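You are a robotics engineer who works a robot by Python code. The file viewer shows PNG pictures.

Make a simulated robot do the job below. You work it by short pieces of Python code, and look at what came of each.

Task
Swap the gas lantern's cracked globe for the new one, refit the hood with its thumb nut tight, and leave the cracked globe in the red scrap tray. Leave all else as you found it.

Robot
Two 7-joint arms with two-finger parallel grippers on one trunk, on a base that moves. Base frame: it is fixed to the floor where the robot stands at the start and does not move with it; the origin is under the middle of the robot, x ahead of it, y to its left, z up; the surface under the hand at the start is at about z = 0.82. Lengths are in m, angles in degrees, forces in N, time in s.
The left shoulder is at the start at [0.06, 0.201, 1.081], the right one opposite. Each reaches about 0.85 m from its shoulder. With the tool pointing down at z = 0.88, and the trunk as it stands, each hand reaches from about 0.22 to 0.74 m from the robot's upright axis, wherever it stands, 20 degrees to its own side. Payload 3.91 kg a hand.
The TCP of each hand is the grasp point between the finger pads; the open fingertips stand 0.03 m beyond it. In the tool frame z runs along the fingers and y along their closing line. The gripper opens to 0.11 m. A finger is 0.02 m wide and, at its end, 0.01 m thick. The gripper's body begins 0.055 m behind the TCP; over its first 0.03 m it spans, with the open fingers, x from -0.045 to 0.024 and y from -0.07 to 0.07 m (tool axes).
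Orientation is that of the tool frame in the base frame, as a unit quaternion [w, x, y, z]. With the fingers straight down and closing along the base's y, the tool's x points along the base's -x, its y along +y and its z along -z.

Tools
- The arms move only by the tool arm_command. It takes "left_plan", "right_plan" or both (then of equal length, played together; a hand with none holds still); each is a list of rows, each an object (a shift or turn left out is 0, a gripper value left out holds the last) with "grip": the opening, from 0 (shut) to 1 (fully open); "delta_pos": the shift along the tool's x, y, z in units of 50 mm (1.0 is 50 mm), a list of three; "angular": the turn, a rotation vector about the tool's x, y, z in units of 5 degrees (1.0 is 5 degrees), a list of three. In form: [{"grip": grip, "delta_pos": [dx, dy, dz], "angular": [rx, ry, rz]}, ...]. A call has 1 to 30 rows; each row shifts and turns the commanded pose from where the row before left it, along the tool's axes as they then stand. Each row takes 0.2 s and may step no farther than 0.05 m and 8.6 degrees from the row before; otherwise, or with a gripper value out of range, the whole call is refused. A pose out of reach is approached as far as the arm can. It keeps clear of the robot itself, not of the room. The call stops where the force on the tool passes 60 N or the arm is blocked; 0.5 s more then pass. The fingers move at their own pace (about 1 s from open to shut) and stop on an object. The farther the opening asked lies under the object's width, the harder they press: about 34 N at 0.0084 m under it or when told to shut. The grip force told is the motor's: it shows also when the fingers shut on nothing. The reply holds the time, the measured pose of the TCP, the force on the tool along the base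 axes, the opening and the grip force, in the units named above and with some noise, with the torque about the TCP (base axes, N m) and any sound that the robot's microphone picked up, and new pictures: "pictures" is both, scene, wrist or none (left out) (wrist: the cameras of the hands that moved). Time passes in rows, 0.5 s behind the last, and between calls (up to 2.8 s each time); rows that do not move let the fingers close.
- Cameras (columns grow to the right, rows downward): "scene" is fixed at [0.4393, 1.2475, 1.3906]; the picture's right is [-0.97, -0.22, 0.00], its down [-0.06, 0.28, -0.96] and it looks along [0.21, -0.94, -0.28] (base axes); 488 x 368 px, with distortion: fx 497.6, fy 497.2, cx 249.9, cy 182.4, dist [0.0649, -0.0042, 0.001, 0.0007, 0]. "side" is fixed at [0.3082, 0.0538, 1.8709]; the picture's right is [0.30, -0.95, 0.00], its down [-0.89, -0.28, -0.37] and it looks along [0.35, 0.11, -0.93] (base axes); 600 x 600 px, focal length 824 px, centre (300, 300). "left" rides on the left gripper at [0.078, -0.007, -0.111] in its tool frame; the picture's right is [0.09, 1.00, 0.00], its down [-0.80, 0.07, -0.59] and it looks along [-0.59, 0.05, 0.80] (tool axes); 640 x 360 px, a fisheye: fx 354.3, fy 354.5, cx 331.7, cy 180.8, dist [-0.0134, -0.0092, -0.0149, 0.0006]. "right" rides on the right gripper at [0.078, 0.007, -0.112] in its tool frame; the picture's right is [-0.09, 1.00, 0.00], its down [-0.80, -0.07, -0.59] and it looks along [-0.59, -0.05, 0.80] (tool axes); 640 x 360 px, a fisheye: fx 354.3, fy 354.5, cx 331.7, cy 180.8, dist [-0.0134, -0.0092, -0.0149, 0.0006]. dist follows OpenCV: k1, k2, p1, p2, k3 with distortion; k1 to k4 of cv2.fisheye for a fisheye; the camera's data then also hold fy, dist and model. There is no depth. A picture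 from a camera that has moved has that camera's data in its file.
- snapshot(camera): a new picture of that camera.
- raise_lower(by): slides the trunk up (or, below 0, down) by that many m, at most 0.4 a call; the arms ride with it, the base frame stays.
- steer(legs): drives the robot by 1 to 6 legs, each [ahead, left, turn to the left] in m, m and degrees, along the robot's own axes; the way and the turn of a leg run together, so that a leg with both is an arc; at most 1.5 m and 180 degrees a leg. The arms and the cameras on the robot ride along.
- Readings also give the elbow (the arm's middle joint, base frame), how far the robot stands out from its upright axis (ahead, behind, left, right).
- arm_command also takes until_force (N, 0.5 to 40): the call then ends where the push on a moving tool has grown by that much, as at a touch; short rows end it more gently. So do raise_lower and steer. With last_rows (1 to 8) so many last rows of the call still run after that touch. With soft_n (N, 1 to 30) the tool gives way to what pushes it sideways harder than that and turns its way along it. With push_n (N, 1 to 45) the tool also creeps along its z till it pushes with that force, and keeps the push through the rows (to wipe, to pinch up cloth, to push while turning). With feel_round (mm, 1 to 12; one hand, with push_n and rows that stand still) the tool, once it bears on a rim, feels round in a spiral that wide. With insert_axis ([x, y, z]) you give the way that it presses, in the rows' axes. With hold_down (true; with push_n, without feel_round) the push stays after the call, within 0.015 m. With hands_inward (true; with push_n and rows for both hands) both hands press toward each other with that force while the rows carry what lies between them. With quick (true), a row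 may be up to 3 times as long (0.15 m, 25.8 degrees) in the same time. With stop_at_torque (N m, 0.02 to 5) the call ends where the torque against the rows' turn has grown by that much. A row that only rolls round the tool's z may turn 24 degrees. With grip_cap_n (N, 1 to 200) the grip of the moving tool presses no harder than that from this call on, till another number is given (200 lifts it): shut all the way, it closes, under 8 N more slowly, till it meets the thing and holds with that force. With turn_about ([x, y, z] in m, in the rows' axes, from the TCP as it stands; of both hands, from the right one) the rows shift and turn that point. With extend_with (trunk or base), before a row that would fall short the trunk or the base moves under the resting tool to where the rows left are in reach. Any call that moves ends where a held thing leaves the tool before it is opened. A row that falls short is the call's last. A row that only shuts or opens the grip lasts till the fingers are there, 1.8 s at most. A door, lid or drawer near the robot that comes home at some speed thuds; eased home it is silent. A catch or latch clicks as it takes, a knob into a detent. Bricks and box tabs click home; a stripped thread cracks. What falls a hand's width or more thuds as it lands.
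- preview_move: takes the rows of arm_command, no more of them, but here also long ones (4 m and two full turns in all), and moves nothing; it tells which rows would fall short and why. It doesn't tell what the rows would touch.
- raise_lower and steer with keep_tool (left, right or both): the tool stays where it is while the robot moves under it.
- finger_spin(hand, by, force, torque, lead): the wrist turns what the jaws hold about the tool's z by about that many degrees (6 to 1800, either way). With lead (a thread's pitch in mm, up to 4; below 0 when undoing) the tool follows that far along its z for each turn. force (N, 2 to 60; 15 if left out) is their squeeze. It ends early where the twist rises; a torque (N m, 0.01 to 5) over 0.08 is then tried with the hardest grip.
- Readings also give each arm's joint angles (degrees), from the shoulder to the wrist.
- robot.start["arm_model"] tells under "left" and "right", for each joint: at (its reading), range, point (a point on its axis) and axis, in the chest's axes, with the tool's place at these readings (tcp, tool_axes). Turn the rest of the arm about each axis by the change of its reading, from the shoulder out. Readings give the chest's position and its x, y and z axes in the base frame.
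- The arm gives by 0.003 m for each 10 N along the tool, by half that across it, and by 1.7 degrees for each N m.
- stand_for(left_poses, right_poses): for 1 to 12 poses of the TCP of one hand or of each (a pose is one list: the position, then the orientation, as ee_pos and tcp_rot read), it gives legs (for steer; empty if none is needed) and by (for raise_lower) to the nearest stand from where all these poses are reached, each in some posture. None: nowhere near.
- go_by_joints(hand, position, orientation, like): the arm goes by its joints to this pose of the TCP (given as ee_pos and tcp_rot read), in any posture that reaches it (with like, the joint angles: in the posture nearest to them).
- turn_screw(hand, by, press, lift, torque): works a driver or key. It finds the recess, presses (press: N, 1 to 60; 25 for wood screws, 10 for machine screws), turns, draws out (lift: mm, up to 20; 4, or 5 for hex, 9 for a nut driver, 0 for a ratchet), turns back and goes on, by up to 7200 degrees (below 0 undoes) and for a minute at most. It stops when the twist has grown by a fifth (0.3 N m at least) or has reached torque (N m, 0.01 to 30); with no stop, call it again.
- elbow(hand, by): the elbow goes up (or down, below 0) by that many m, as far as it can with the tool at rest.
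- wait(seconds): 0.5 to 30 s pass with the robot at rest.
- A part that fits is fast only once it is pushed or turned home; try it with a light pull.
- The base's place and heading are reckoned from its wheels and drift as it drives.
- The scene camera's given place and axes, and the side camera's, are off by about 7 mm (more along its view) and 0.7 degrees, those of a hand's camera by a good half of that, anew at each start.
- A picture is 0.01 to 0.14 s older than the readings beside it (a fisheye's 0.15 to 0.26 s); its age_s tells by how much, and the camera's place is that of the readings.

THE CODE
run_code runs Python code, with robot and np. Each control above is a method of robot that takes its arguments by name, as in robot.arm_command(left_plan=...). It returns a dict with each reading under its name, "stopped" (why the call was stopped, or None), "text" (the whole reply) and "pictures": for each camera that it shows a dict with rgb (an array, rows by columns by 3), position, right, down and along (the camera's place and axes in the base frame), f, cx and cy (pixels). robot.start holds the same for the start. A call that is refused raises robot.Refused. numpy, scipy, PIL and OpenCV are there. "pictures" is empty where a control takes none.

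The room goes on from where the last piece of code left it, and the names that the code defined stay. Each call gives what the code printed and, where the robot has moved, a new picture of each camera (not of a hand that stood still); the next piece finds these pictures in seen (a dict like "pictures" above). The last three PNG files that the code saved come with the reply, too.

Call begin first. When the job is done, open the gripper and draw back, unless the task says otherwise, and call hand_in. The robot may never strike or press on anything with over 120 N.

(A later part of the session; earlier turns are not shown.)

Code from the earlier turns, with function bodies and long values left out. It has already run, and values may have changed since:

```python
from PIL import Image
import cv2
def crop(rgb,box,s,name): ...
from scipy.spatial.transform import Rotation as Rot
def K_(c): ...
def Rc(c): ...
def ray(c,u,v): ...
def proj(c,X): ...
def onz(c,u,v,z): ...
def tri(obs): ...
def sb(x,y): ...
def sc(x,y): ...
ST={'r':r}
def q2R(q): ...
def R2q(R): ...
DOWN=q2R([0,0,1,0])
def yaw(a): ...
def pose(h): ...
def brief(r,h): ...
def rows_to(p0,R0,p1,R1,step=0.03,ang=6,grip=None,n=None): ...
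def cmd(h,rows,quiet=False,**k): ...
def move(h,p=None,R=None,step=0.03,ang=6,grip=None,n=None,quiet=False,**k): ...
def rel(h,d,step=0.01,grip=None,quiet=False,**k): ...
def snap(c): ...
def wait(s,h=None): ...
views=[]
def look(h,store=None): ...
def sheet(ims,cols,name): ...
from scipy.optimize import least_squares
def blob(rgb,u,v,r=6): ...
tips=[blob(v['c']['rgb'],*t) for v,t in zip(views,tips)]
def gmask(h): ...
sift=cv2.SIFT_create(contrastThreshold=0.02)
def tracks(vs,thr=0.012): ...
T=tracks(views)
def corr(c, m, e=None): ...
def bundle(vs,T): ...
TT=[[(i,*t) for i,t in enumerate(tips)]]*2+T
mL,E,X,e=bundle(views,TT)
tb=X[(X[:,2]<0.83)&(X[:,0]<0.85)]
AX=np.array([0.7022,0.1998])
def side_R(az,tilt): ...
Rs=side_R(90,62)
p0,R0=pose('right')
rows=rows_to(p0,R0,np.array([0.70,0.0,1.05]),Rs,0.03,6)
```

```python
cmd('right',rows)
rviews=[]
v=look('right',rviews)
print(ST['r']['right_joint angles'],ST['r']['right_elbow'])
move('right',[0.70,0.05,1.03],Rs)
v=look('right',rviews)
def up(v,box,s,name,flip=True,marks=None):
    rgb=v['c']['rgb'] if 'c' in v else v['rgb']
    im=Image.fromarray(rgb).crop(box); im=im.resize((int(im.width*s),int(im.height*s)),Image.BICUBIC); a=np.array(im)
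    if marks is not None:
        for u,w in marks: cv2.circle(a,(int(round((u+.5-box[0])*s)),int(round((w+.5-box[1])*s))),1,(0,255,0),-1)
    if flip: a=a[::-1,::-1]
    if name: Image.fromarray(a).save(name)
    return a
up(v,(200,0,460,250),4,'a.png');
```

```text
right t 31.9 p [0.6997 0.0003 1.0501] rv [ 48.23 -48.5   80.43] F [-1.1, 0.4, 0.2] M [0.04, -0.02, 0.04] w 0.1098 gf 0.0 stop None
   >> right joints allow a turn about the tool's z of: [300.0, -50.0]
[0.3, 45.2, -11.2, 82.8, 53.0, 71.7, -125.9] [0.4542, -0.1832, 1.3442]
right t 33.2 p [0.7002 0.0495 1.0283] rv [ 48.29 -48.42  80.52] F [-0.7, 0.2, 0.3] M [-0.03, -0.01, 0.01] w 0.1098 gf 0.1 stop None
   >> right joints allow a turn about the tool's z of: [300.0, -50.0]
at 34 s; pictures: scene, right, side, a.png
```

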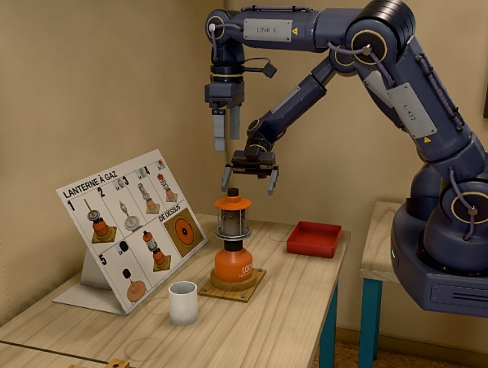

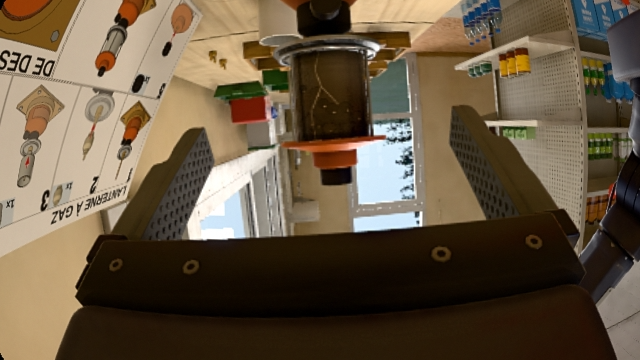

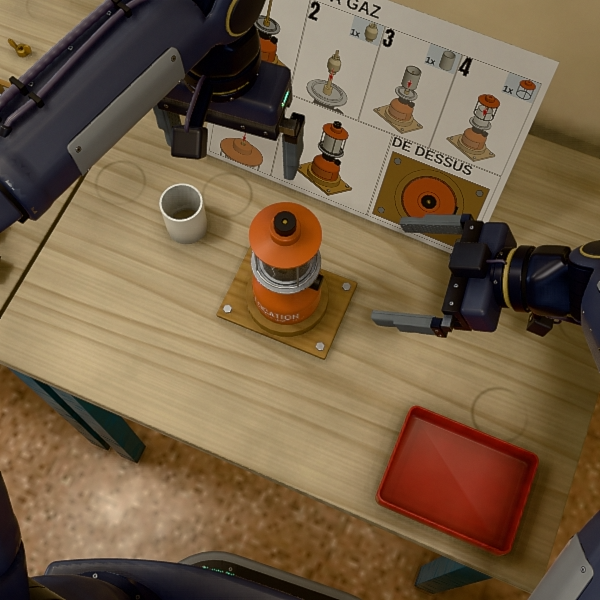

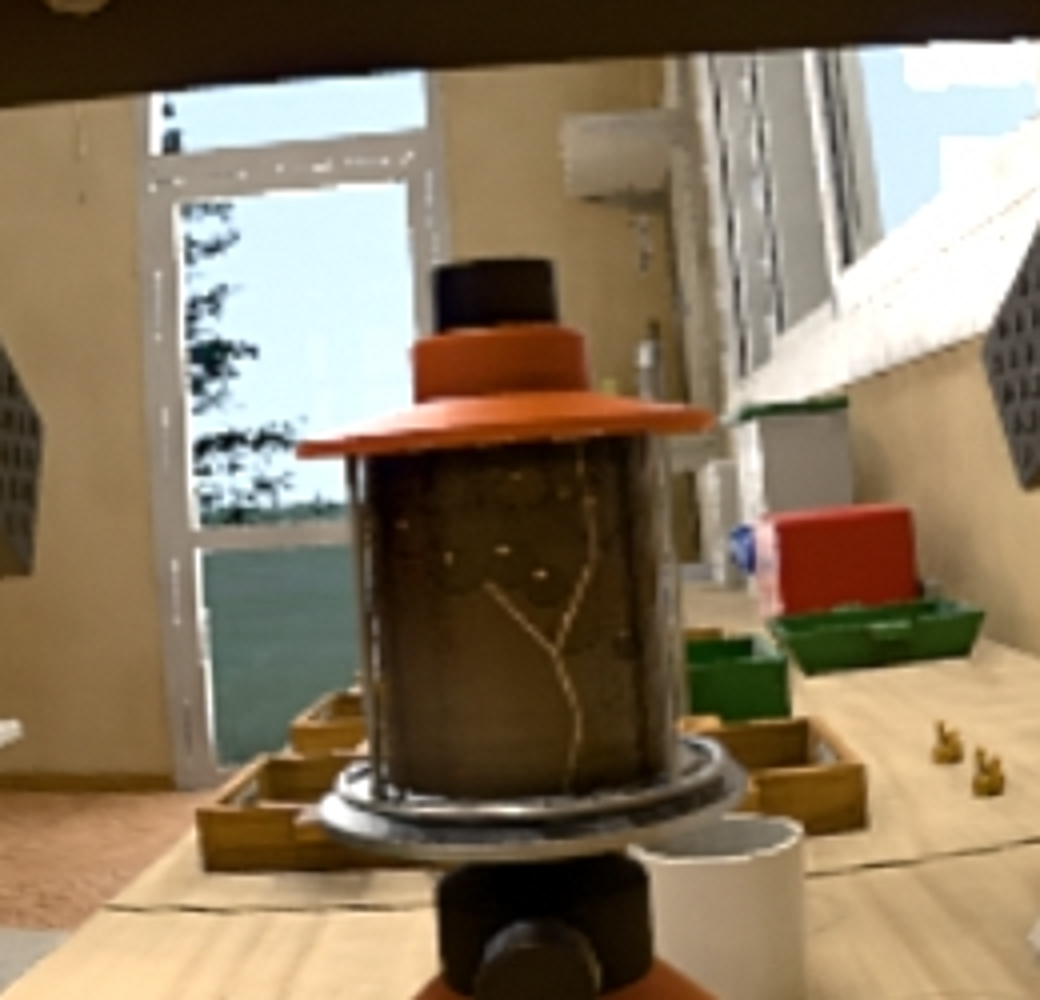

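```python
def ony(c,u,w,y):
    o,d=ray(c,u,w); return o+d*(y-o[1])/d[1]
def fl(x,y,box=(200,0,460,250),s=4): return box[2]-x/s-.5, box[3]-y/s-.5
c=v['c'];print(c['position'])
for n,p in dict(nutTL=(434,265),nutTR=(553,259),nutBL=(434,333),nutBR=(557,325),bossTL=(413,338),bossTR=(584,328),bossBL=(415,403),bossBR=(587,393),rimL=(297,450),rimR=(712,418),globeL=(375,600),globeR=(655,600),ringL=(335,785),ringR=(728,758),dishL=(310,822),dishR=(748,790)).items():
    print(n,ony(c,*fl(*p),AX[1]))
from scipy.ndimage import map_coordinates,gaussian_filter
def circ(q,n=72):
    a=np.linspace(0,2*np.pi,n,endpoint=False); return np.c_[q[0]+q[3]*np.cos(a),q[1]+q[3]*np.sin(a),np.full(n,q[2])]
def fitcirc(cams,q,feat,w=4,fix=(),mode='fall',iters=4,thr=4):
    q=np.array(q,float)
    for it in range(iters):
        D=[]
        for c in cams:
            f=gaussian_filter(feat(c['rgb'].astype(float)),0.7); pts=proj(c,circ(q)); q2=q.copy();q2[3]*=1.02
            t=np.roll(pts,-1,0)-np.roll(pts,1,0); nn=np.c_[t[:,1],-t[:,0]];nn/=np.linalg.norm(nn,axis=1)[:,None]
            nn*=np.sign(((proj(c,circ(q2))-pts)*nn).sum(1))[:,None]
            s=np.arange(-w,w+.01,.1); xy=pts[:,None]+s[None,:,None]*nn[:,None]
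            val=map_coordinates(f,[xy[...,1],xy[...,0]],order=3,mode='nearest'); g=-np.gradient(val,.1,axis=1)
            if mode=='ridge': g=val-val.min(1)[:,None]
            if mode=='abs': g=np.abs(g)
            k=g.argmax(1); ok=(g.max(1)>thr)&(k>0)&(k<len(s)-1)&(pts[:,1]>2)
            D.append((c,ok,pts+s[k][:,None]*nn,nn))
        free=[i for i in range(4) if i not in fix]
        def f_(x):
            qq=q.copy();qq[free]=x
            return np.concatenate([((proj(c,circ(qq))-e)*nn).sum(1)[ok] for c,ok,e,nn in D])
        s_=least_squares(f_,q[free],loss='cauchy',f_scale=0.7,x_scale=0.001); q[free]=s_.x
    return q,np.median(np.abs(s_.fun)),len(s_.fun)
orange=lambda a:(a[...,0]-1.4*a[...,1])
bright=lambda a:a[...,2]
cams=[v_['cc'] for v_ in views]
hq=fitcirc(cams,[*AX,1.018,0.041],orange);print('hood',hq)
print(tri([(views[1]['cc'],476,111),(views[2]['cc'],372,188),(views[3]['cc'],247,167),(views[6]['cc'],421,78)]))
g0=tri([(views[1]['cc'],476,111),(views[2]['cc'],372,188),(views[3]['cc'],247,167),(views[6]['cc'],421,78)])[0]
gq=fitcirc([cams[i] for i in(0,1,2,3,6)],[*g0,0.027],bright,mode='ridge',w=3);print('globe',gq)
sheet([up(views[i],(200,0,520,220),2,None,False,np.r_[proj(cams[i],circ(hq[0],36)),proj(cams[i],circ(gq[0],24))]) for i in (1,2,3,6)],2,'a.png')
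```

```text
[ 0.6929 -0.0854  1.0098]
nutTL [0.6919 0.1998 1.0554]
nutTR [0.7162 0.1998 1.0549]
nutBL [0.6909 0.1998 1.0415]
nutBR [0.7159 0.1998 1.0414]
bossTL [0.6866 0.1998 1.0407]
bossTR [0.7214 0.1998 1.0404]
bossBL [0.6862 0.1998 1.0276]
bossBR [0.7209 0.1998 1.0271]
rimL [0.6617 0.1998 1.0196]
rimR [0.7461 0.1998 1.0201]
globeL [0.6753 0.1998 0.9885]
globeR [0.7315 0.1998 0.9841]
ringL [0.6642 0.1998 0.9508]
ringR [0.7443 0.1998 0.9497]
dishL [0.6584 0.1998 0.9432]
dishR [0.7481 0.1998 0.9423]
hood (array([0.7022, 0.1997, 1.0219, 0.0424]), np.float64(0.297674133560495), 493)
(array([0.7684, 0.3733, 0.883 ]), [0.0006, 0.0006, 0.0008, 0.0006])
globe (array([0.7679, 0.3719, 0.8878, 0.028 ]), np.float64(0.10108828232792882), 346)
at 34 s; pictures: a.png
```

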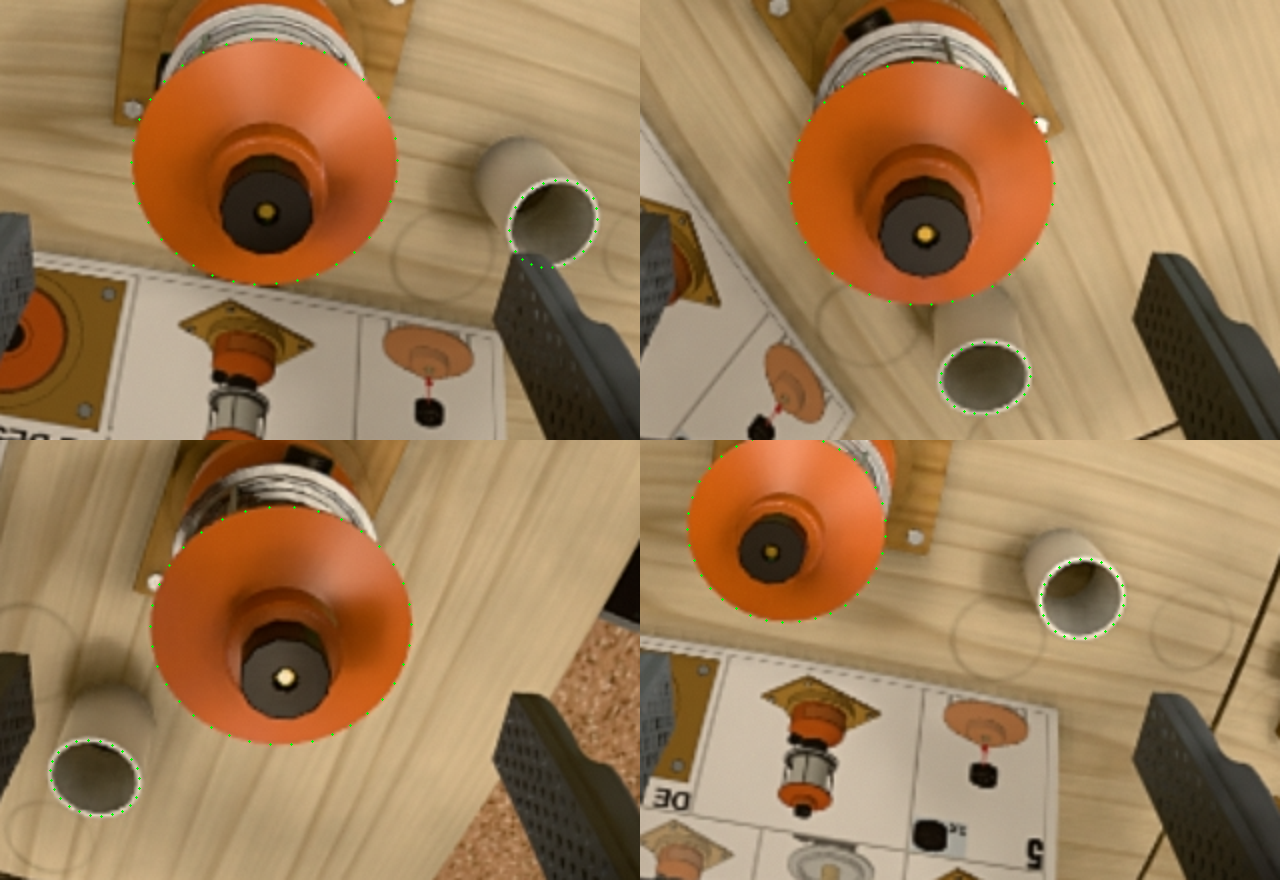

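```python
def settle(h,p,R,n=2,tol=0.0004):
    for i in range(n):
        wait(0.5); p0,R0=pose(h)
        if np.linalg.norm(p0-p)<tol and (R0.inv()*R).magnitude()<0.004: break
        move(h,p,R,quiet=True)
    wait(0.5,h)
move('left',[*AX,1.12],DOWN,grip=0.4)
move('left',[*AX,1.095],DOWN,step=0.01)
settle('left',np.array([*AX,1.095]),DOWN)
vr=look('right');vl=look('left')
up(vr,(240,60,420,240),5,'a.png');up(vl,(230,60,430,240),4,'b.png',False);
```

```text
left t 34.8 p [0.7013 0.2003 1.1198] rv [0.11 0.11 0.  ] F [0.4, -0.3, 0.0] M [0.01, -0.02, 0.0] w 0.0437 gf 0.1 stop None
   >> left joints allow a turn about the tool's z of: [220.0, -190.0]
left t 35.8 p [0.7029 0.1986 1.0947] rv [ 0.    0.11 -0.11] F [0.4, -0.3, 0.2] M [-0.01, -0.02, -0.02] w 0.0437 gf 0.1 stop None
   >> left joints allow a turn about the tool's z of: [220.0, -190.0]
left t 38.3 p [0.7019 0.2013 1.0953] rv [ 0.    0.11 -0.11] F [-0.4, -0.5, -0.1] M [0.0, 0.01, 0.01] w 0.0437 gf 0.0 stop None
at 39 s; pictures: scene, left, side, a.png, b.png
```

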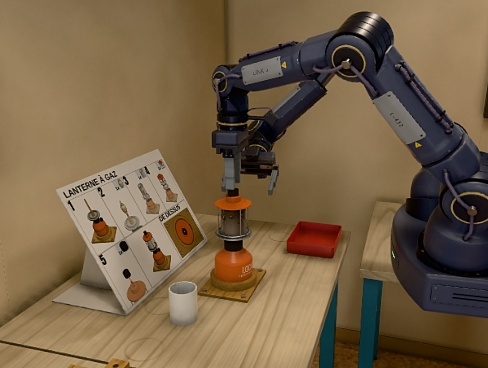

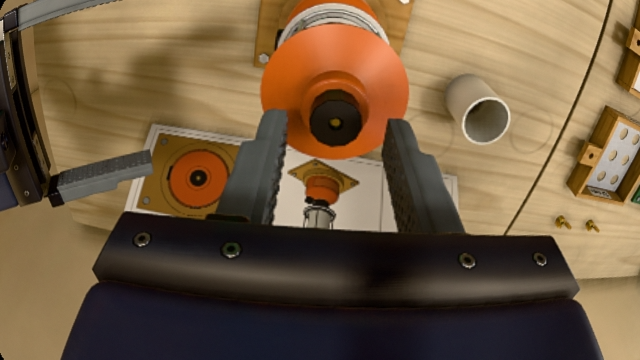

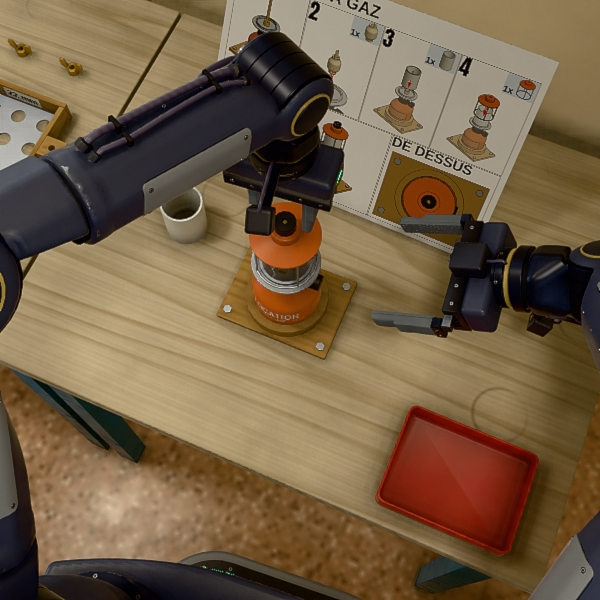

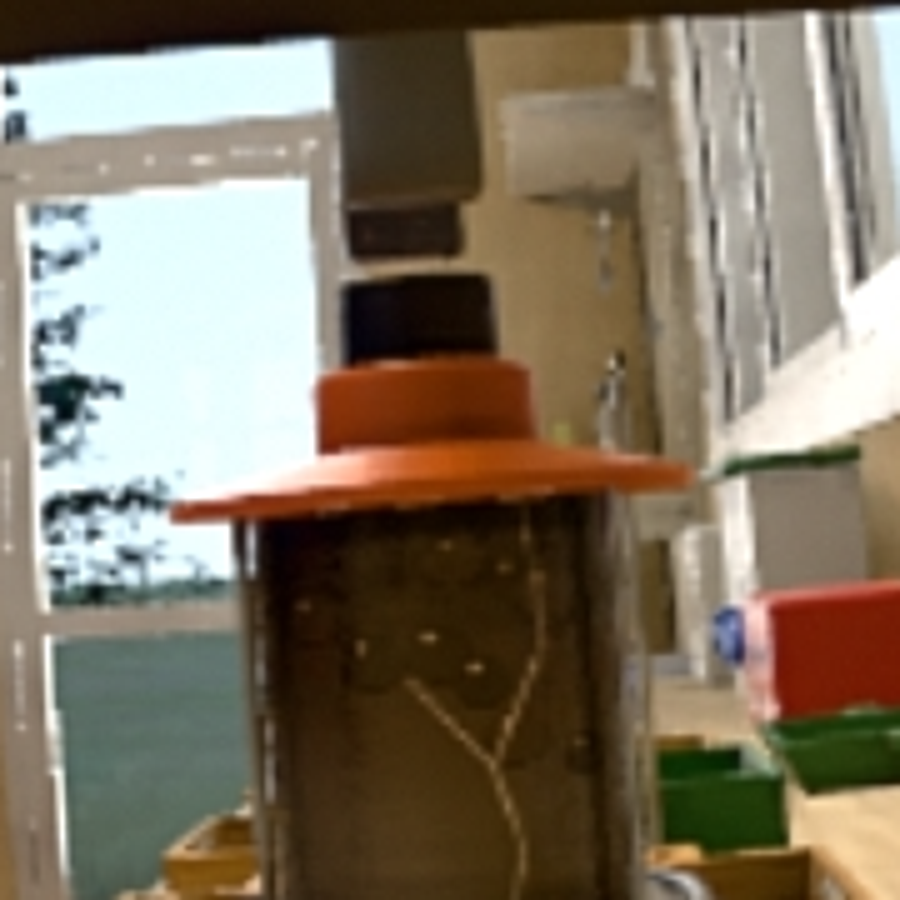

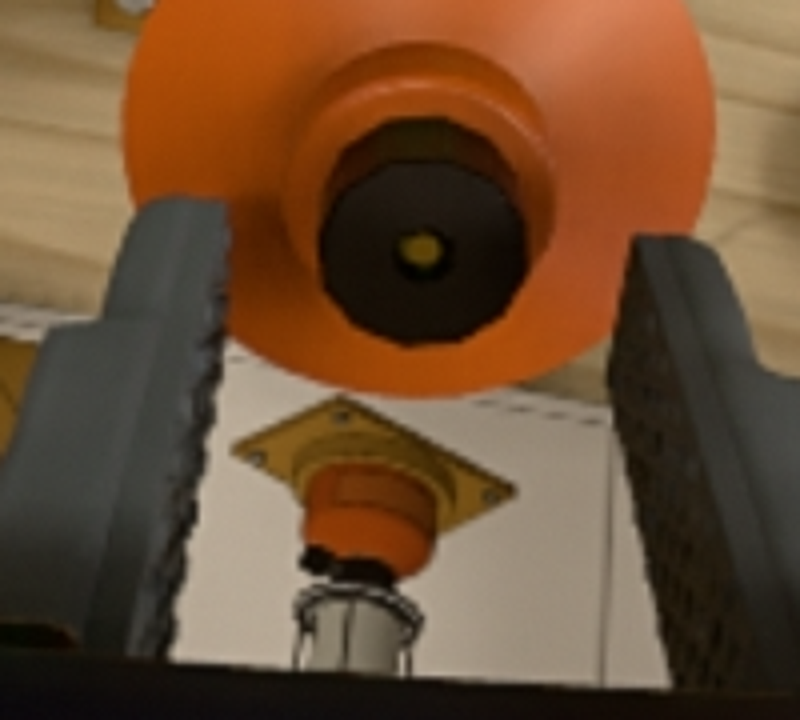

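```python
for i in range(4): r=wait(0.5); print(r['left_ee_pos'],r['left_tcp_rot'])
print('zero rows'); 
for i in range(2): r=cmd('left',[{}],quiet=True); print(r['left_ee_pos'],r['left_tcp_rot'])
for d in [(0,-0.0005,0),(0,-0.0005,0),(0,-0.0005,0),(0.0005,0,0)]:
    r=rel('left',d,quiet=True); print(d,r['left_ee_pos'],wait(0.5)['left_ee_pos'])
```

```text
[0.7019, 0.2013, 1.0953] [-0.001, 0.001, 1.0, 0.0]
[0.7019, 0.2013, 1.0953] [-0.001, 0.001, 1.0, 0.0]
[0.7019, 0.2013, 1.0953] [-0.001, 0.001, 1.0, 0.0]
[0.7019, 0.2013, 1.0953] [-0.001, 0.001, 1.0, 0.0]
zero rows
[0.7019, 0.2013, 1.0953] [-0.001, 0.001, 1.0, 0.0]
[0.7019, 0.2013, 1.0953] [-0.001, 0.001, 1.0, 0.0]
(0, -0.0005, 0) [0.7019, 0.1986, 1.0954] [0.7026, 0.1987, 1.0946]
(0, -0.0005, 0) [0.7026, 0.1987, 1.0947] [0.7026, 0.1987, 1.0946]
(0, -0.0005, 0) [0.7029, 0.1984, 1.095] [0.7028, 0.1983, 1.0949]
(0.0005, 0, 0) [0.7032, 0.1977, 1.096] [0.7032, 0.1975, 1.096]
at 46 s; pictures: scene, side
```

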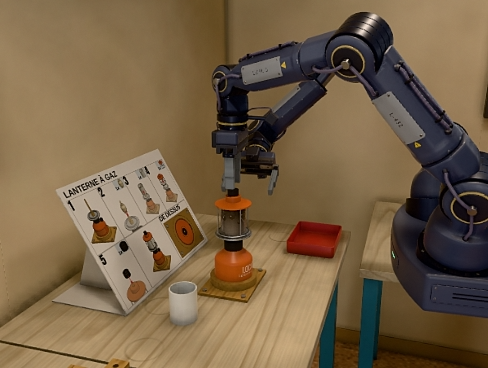

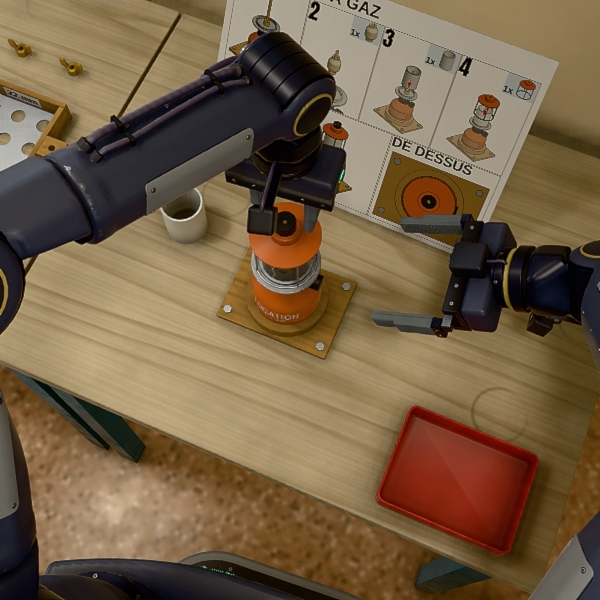

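```python
AX=np.array([0.7025,0.1999])
move('left',[*AX,1.074],DOWN,step=0.005,until_force=6)
wait(0.5,'left')
cmd('left',[{'grip':0.0}],grip_cap_n=15)
wait(1,'left')
vr=look('right');vl=look('left')
up(vr,(240,60,420,240),5,'a.png');up(vl,(230,60,430,240),4,'b.png',False);
```

```text
left t 46.9 p [0.7021 0.1993 1.073 ] rv [ 0.23 -0.34  0.46] F [-0.5, -0.1, 0.5] M [-0.04, -0.02, -0.03] w 0.0437 gf 0.0 stop None
   >> left joints allow a turn about the tool's z of: [220.0, -190.0]
left t 47.4 p [0.7021 0.1993 1.0733] rv [ 0.11 -0.34  0.46] F [-0.6, 0.9, 0.9] M [-0.01, 0.02, -0.01] w 0.0437 gf 0.0 stop None
left t 48.6 p [0.7023 0.1993 1.073 ] rv [-0.11 -0.23  0.57] F [1.0, -2.0, 0.0] M [-0.07, -0.02, 0.03] w 0.0352 gf 13.1 stop None
   >> left joints allow a turn about the tool's z of: [220.0, -190.0]
left t 49.6 p [0.7023 0.1993 1.0731] rv [-0.11 -0.23  0.57] F [-0.9, -1.9, 0.2] M [-0.08, -0.03, 0.0] w 0.0352 gf 12.8 stop None
at 51 s; pictures: scene, left, side, a.png, b.png
```

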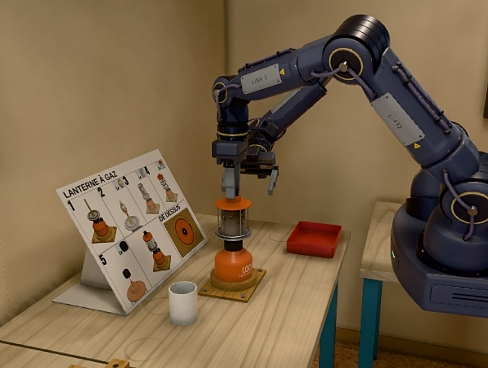

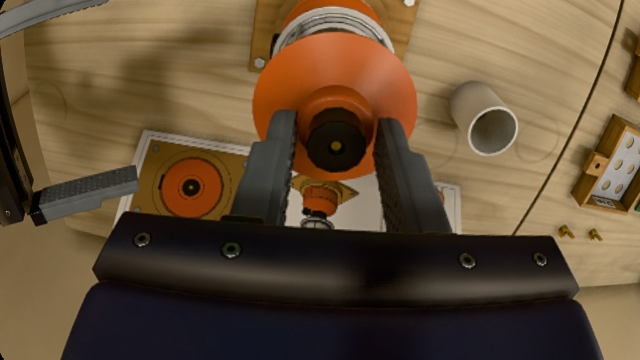

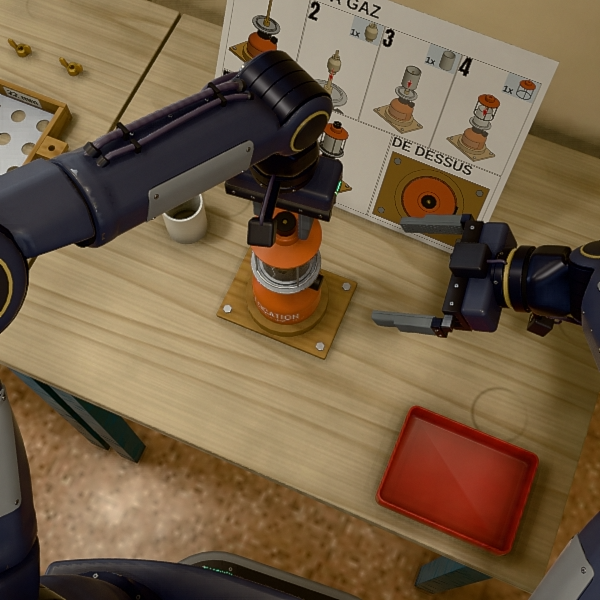

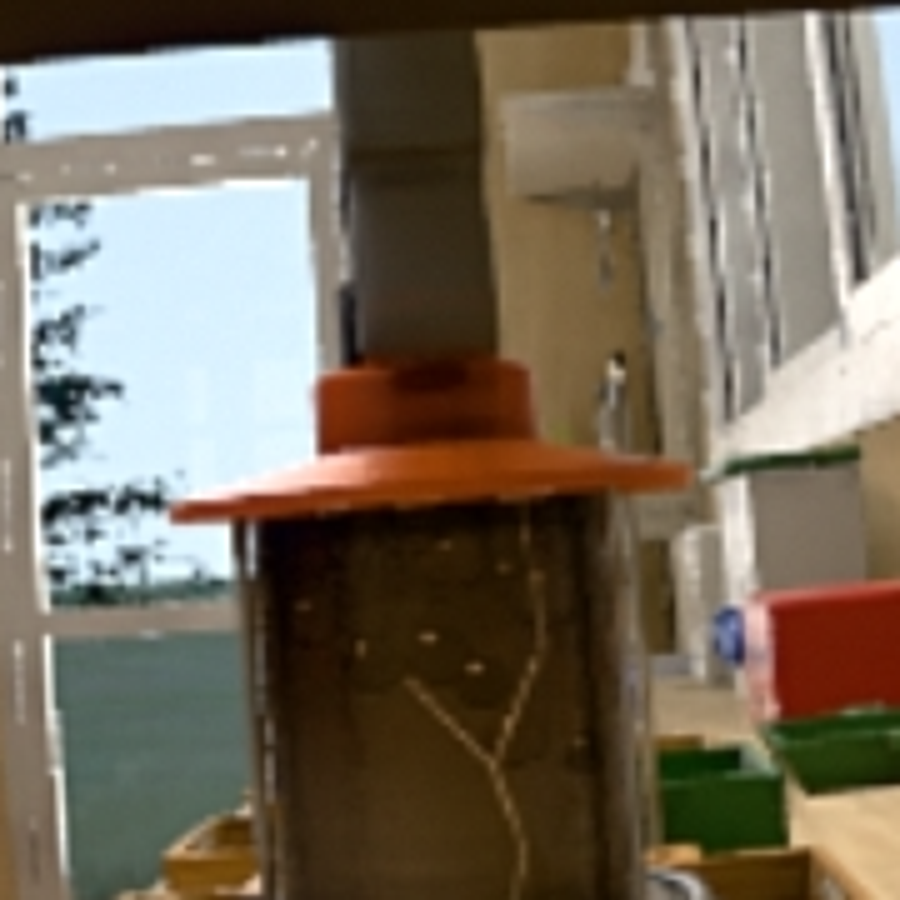

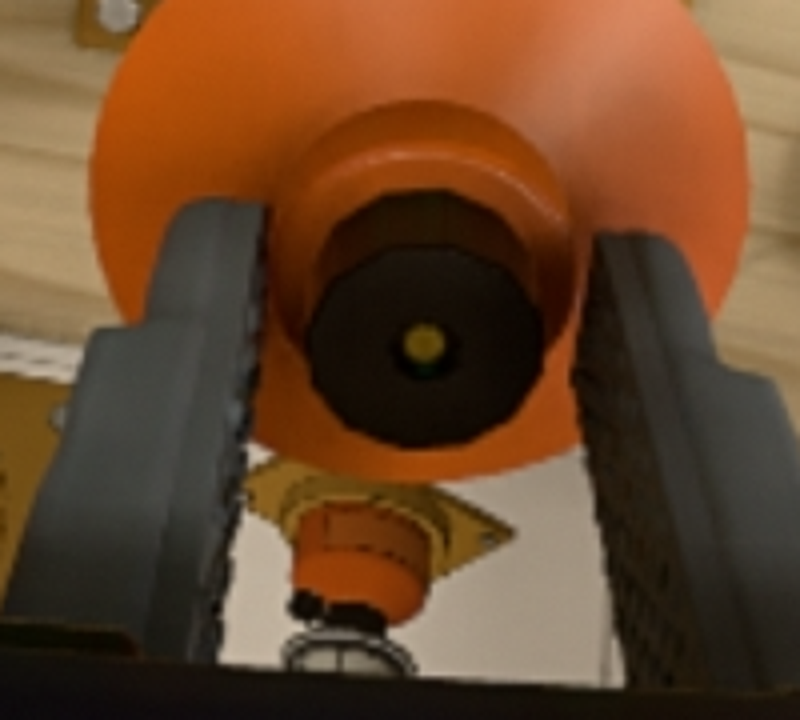

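```python
AX=np.array([0.7023,0.1993])
cmd('left',[{'grip':0.4}],quiet=True)
move('left',[*AX,1.076],DOWN,step=0.005)
wait(0.5,'left')
cmd('left',[{'grip':0.0}],grip_cap_n=15)
wait(1,'left')
vr=look('right');vl=look('left')
up(vr,(240,60,420,240),5,'a.png');up(vl,(230,60,430,240),4,'b.png',False);
```

```text
left t 52.8 p [0.7006 0.2001 1.0752] rv [-0.34 -0.57 -0.34] F [0.2, -0.4, 0.3] M [-0.01, 0.0, -0.03] w 0.0453 gf 0.0 stop None
   >> left joints allow a turn about the tool's z of: [220.0, -190.0]
left t 53.3 p [0.7008 0.2    1.0751] rv [-0.34 -0.46 -0.34] F [-0.7, 0.0, -0.1] M [0.01, -0.03, 0.04] w 0.0453 gf 0.0 stop None
left t 55.6 p [0.7019 0.201  1.0747] rv [-0.34 -0.11 -0.34] F [-1.1, 0.8, -0.6] M [-0.01, -0.04, 0.0] w 0.0253 gf 12.9 stop None
   >> left joints allow a turn about the tool's z of: [220.0, -190.0]
left t 56.6 p [0.7019 0.201  1.0747] rv [-0.34 -0.11 -0.34] F [-2.0, 0.8, 0.2] M [-0.06, -0.02, 0.01] w 0.0252 gf 13.3 stop None
at 58 s; pictures: scene, left, side, a.png, b.png
```

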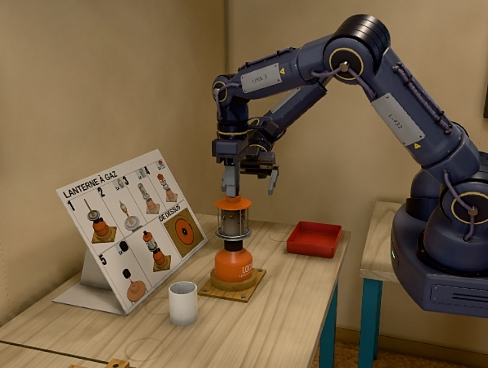

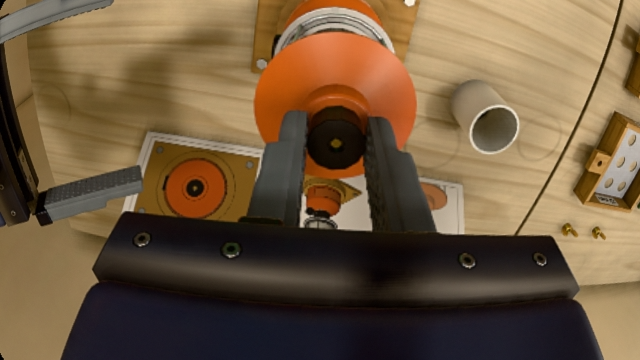

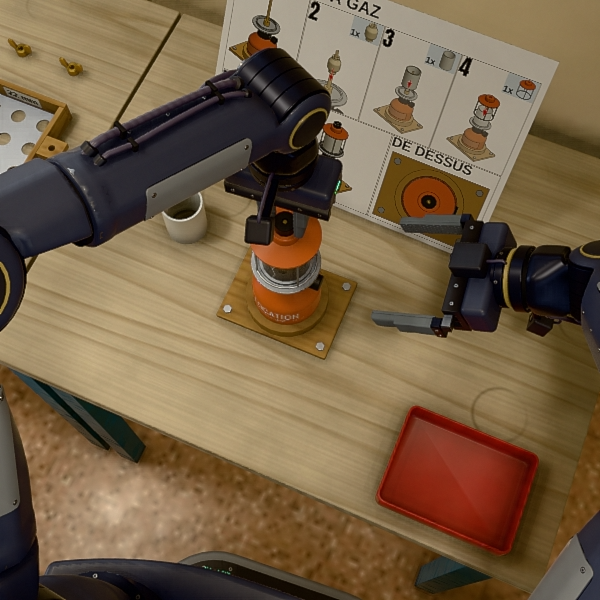

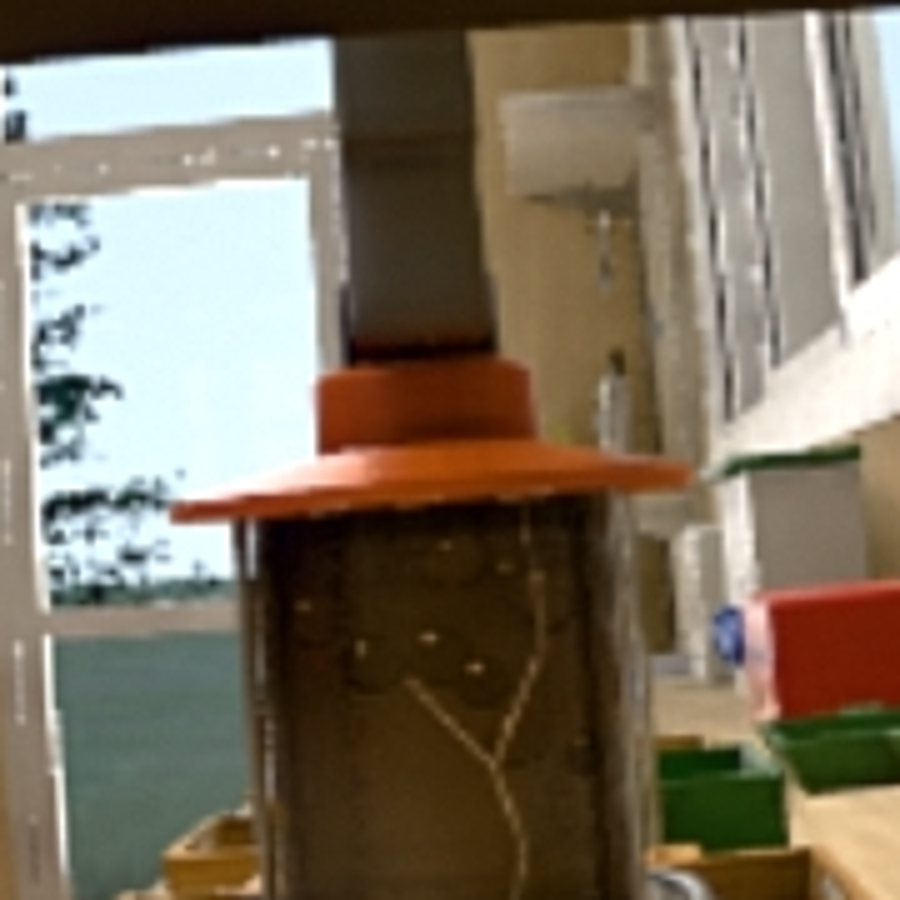

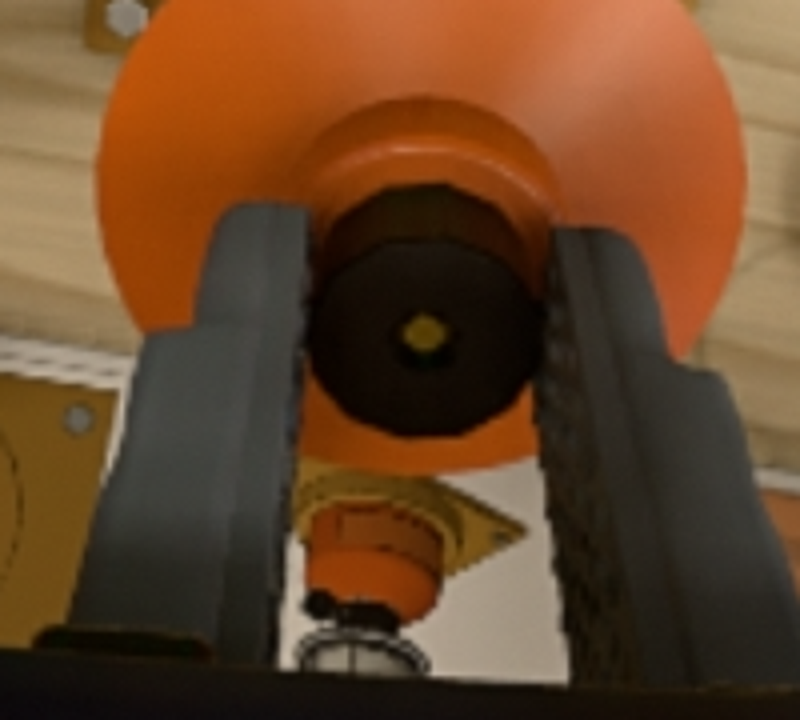

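```python
nutref=vl; sideref=vr
cmd('left',[{'grip':0.0}],grip_cap_n=40)
for i in range(6):
    r=cmd('left',[{'angular':[0,0,-0.5]},{},{}],quiet=True); 
    print(np.round((pose('left')[1]*DOWN.inv()).as_rotvec(degrees=True),1),r['left_ee_pos'],r['left_wrist_force'],r['left_moment'],r['left_grip_width'],r['left_gripper_force'])
```

```text
left t 58.3 p [0.7018 0.201  1.0747] rv [-0.34 -0.34 -0.23] F [-1.2, 1.6, 0.7] M [0.02, -0.04, 0.02] w 0.0247 gf 32.8 stop None
   >> left joints allow a turn about the tool's z of: [220.0, -190.0]
[ 0.  -0.3  1.6] [0.7022, 0.2009, 1.0746] [0.7, 1.1, 2.3] [0.02, -0.02, -0.25] 0.0246 32.0
[ 0.  -0.3  4.2] [0.7018, 0.2009, 1.0747] [0.3, -0.5, 0.3] [-0.02, 0.0, -0.22] 0.0247 31.6
[-0.1 -0.2  7. ] [0.7021, 0.2009, 1.0747] [-0.4, 0.6, 0.2] [-0.03, 0.01, -0.16] 0.024 31.3
[-0.1  0.   9.3] [0.7019, 0.2009, 1.0747] [-1.8, -1.5, 0.2] [-0.04, 0.0, -0.12] 0.0242 30.3
[-0.1  0.  12.2] [0.7023, 0.2009, 1.0747] [-0.1, 0.6, 0.3] [-0.01, -0.01, -0.02] 0.0238 28.5
[-0.1 -0.2 14.6] [0.702, 0.2009, 1.0747] [0.3, -1.4, -0.5] [0.01, -0.03, -0.11] 0.0235 27.9
at 63 s; pictures: scene, left, side
```

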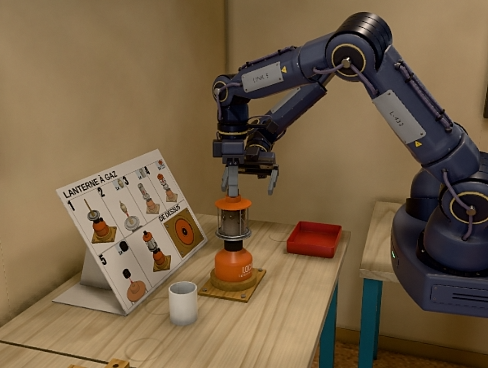

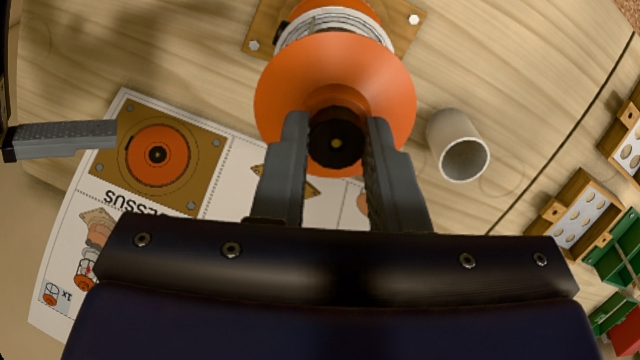

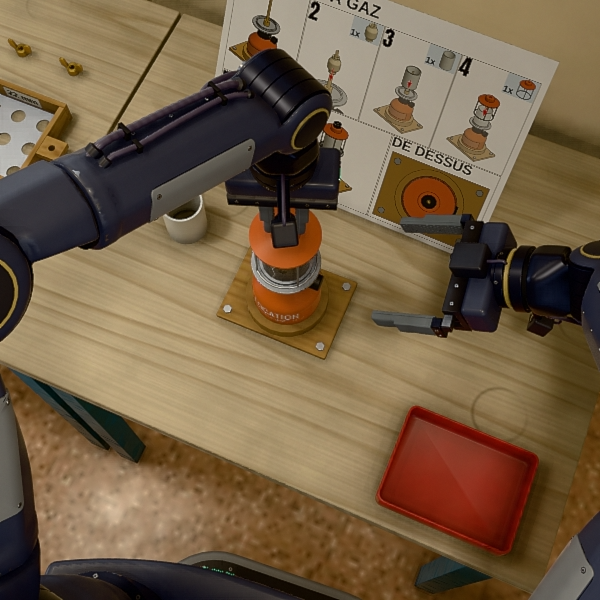

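```python
def tline(r): print(np.round((pose('left')[1]*DOWN.inv()).as_rotvec(degrees=True),1),r['left_ee_pos'],r['left_wrist_force'],r['left_moment'],r['left_grip_width'],r['left_gripper_force'],r['stopped'])
ims=[up(nutref,(290,100,380,190),4,None,False)]
for i in range(10):
    r=cmd('left',[{'angular':[0,0,-0.6]},{},{}],quiet=True); tline(r)
    if i%2==1: ims.append(up({'c':snap('left')},(290,100,380,190),4,None,False))
sheet([np.clip((m/255.)**0.6*255,0,255).astype(np.uint8) for m in ims],3,'a.png')
```

```text
[ 0.  -0.1 16.9] [0.7023, 0.2009, 1.0747] [0.3, 1.2, 0.6] [0.03, 0.04, -0.4] 0.0232 27.1 None
[-0.2 -0.2 19.5] [0.7024, 0.2011, 1.0747] [-0.5, 0.1, -0.6] [0.0, -0.06, -0.57] 0.0231 27.4 None
[-0.2 -0.2 22.6] [0.7024, 0.2011, 1.0747] [0.1, 0.7, 0.3] [0.06, -0.02, -0.58] 0.0232 28.2 None
[-0.1 -0.3 25.8] [0.7024, 0.2011, 1.0747] [-0.9, 1.9, 0.5] [0.01, 0.0, -0.49] 0.0232 28.1 None
[-0.1 -0.2 28.7] [0.7024, 0.2011, 1.0747] [-1.9, 1.5, 0.4] [0.0, -0.07, -0.49] 0.0232 28.0 None
[-0.1 -0.2 32. ] [0.7024, 0.2011, 1.0747] [-0.7, -0.4, 0.6] [-0.02, -0.03, -0.4] 0.0232 28.0 None
[ 0.  -0.1 35.3] [0.7022, 0.2011, 1.0761] [-1.5, 0.3, 0.1] [0.03, -0.04, -0.35] 0.0232 28.3 None
[-0.1 -0.1 37.9] [0.7022, 0.2011, 1.0761] [-0.1, 0.3, 2.2] [0.24, 0.07, -0.38] 0.0232 27.8 None
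[ 0.  -0.1 41. ] [0.7022, 0.2012, 1.0761] [2.2, 0.6, 0.1] [0.21, 0.05, -0.27] 0.0232 28.4 None
[ 0.   0.  44.2] [0.7022, 0.2011, 1.0762] [3.2, 2.1, 0.2] [0.01, -0.02, -0.23] 0.0232 28.3 None
at 70 s; pictures: scene, left, side, a.png
```

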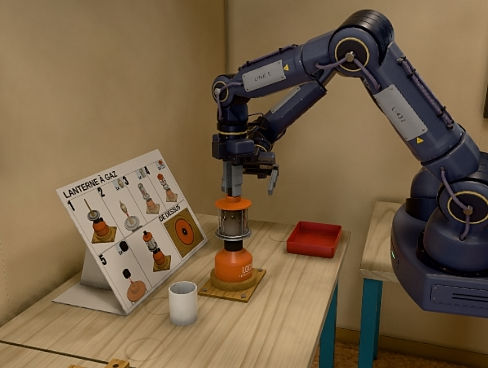

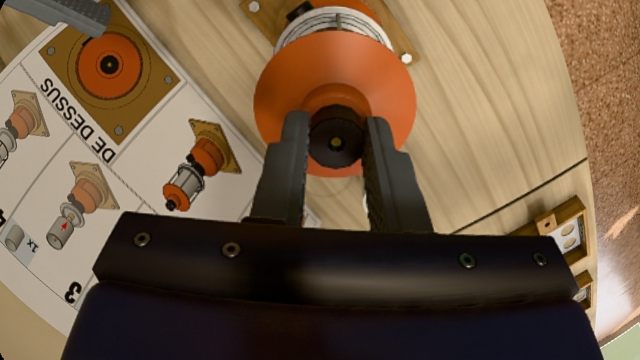

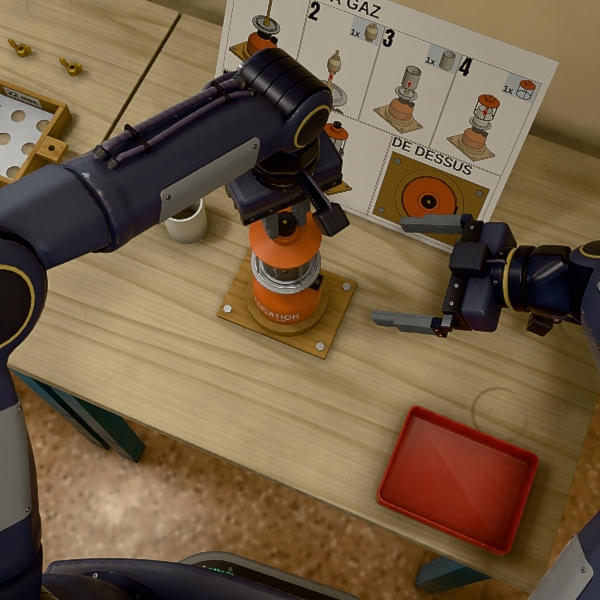

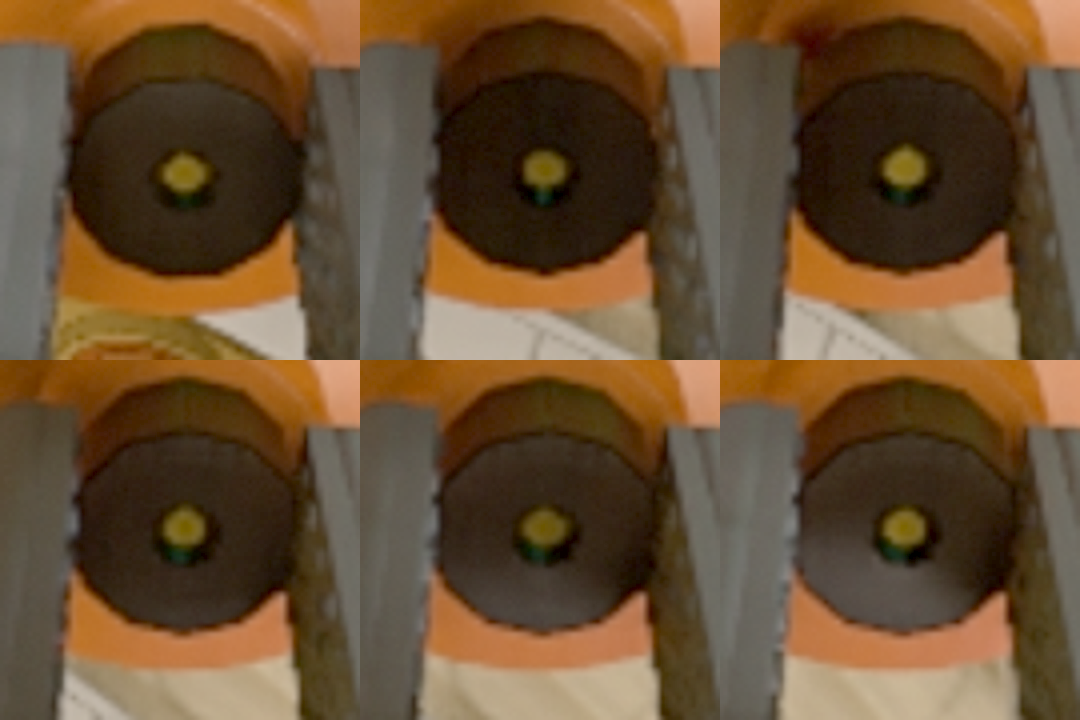

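```python
for i in range(2):
    r=cmd('left',[{'angular':[0,0,-1]},{'angular':[0,0,-1]},{},{}],quiet=True); tline(r)
r=robot.finger_spin(hand='left',by=-360,force=15,lead=-1.0); ST['r']=r; brief(r,'left')
vr=look('right');vl=look('left')
up(vr,(240,60,420,240),5,'a.png');up(vl,(230,60,430,240),4,'b.png',False);
```

```text
[ 0.  -0.1 54.7] [0.7021, 0.2011, 1.0762] [1.8, 2.2, 0.0] [0.13, 0.01, -0.16] 0.0232 28.4 None
[ 0.   0.1 64.7] [0.7021, 0.2012, 1.0762] [-0.6, 1.8, 0.3] [0.22, 0.04, -0.04] 0.0232 28.5 None
left t 104.4 p [0.7017 0.1998 1.077 ] rv [ 0.36 -0.24 64.93] F [0.2, 0.4, -0.4] M [-0.04, -0.01, -0.02] w 0.0373 gf 0.1 stop None
   >> fingers rolled: -360.0
   >> strokes: 4
at 105 s; pictures: scene, left, side, a.png, b.png
```

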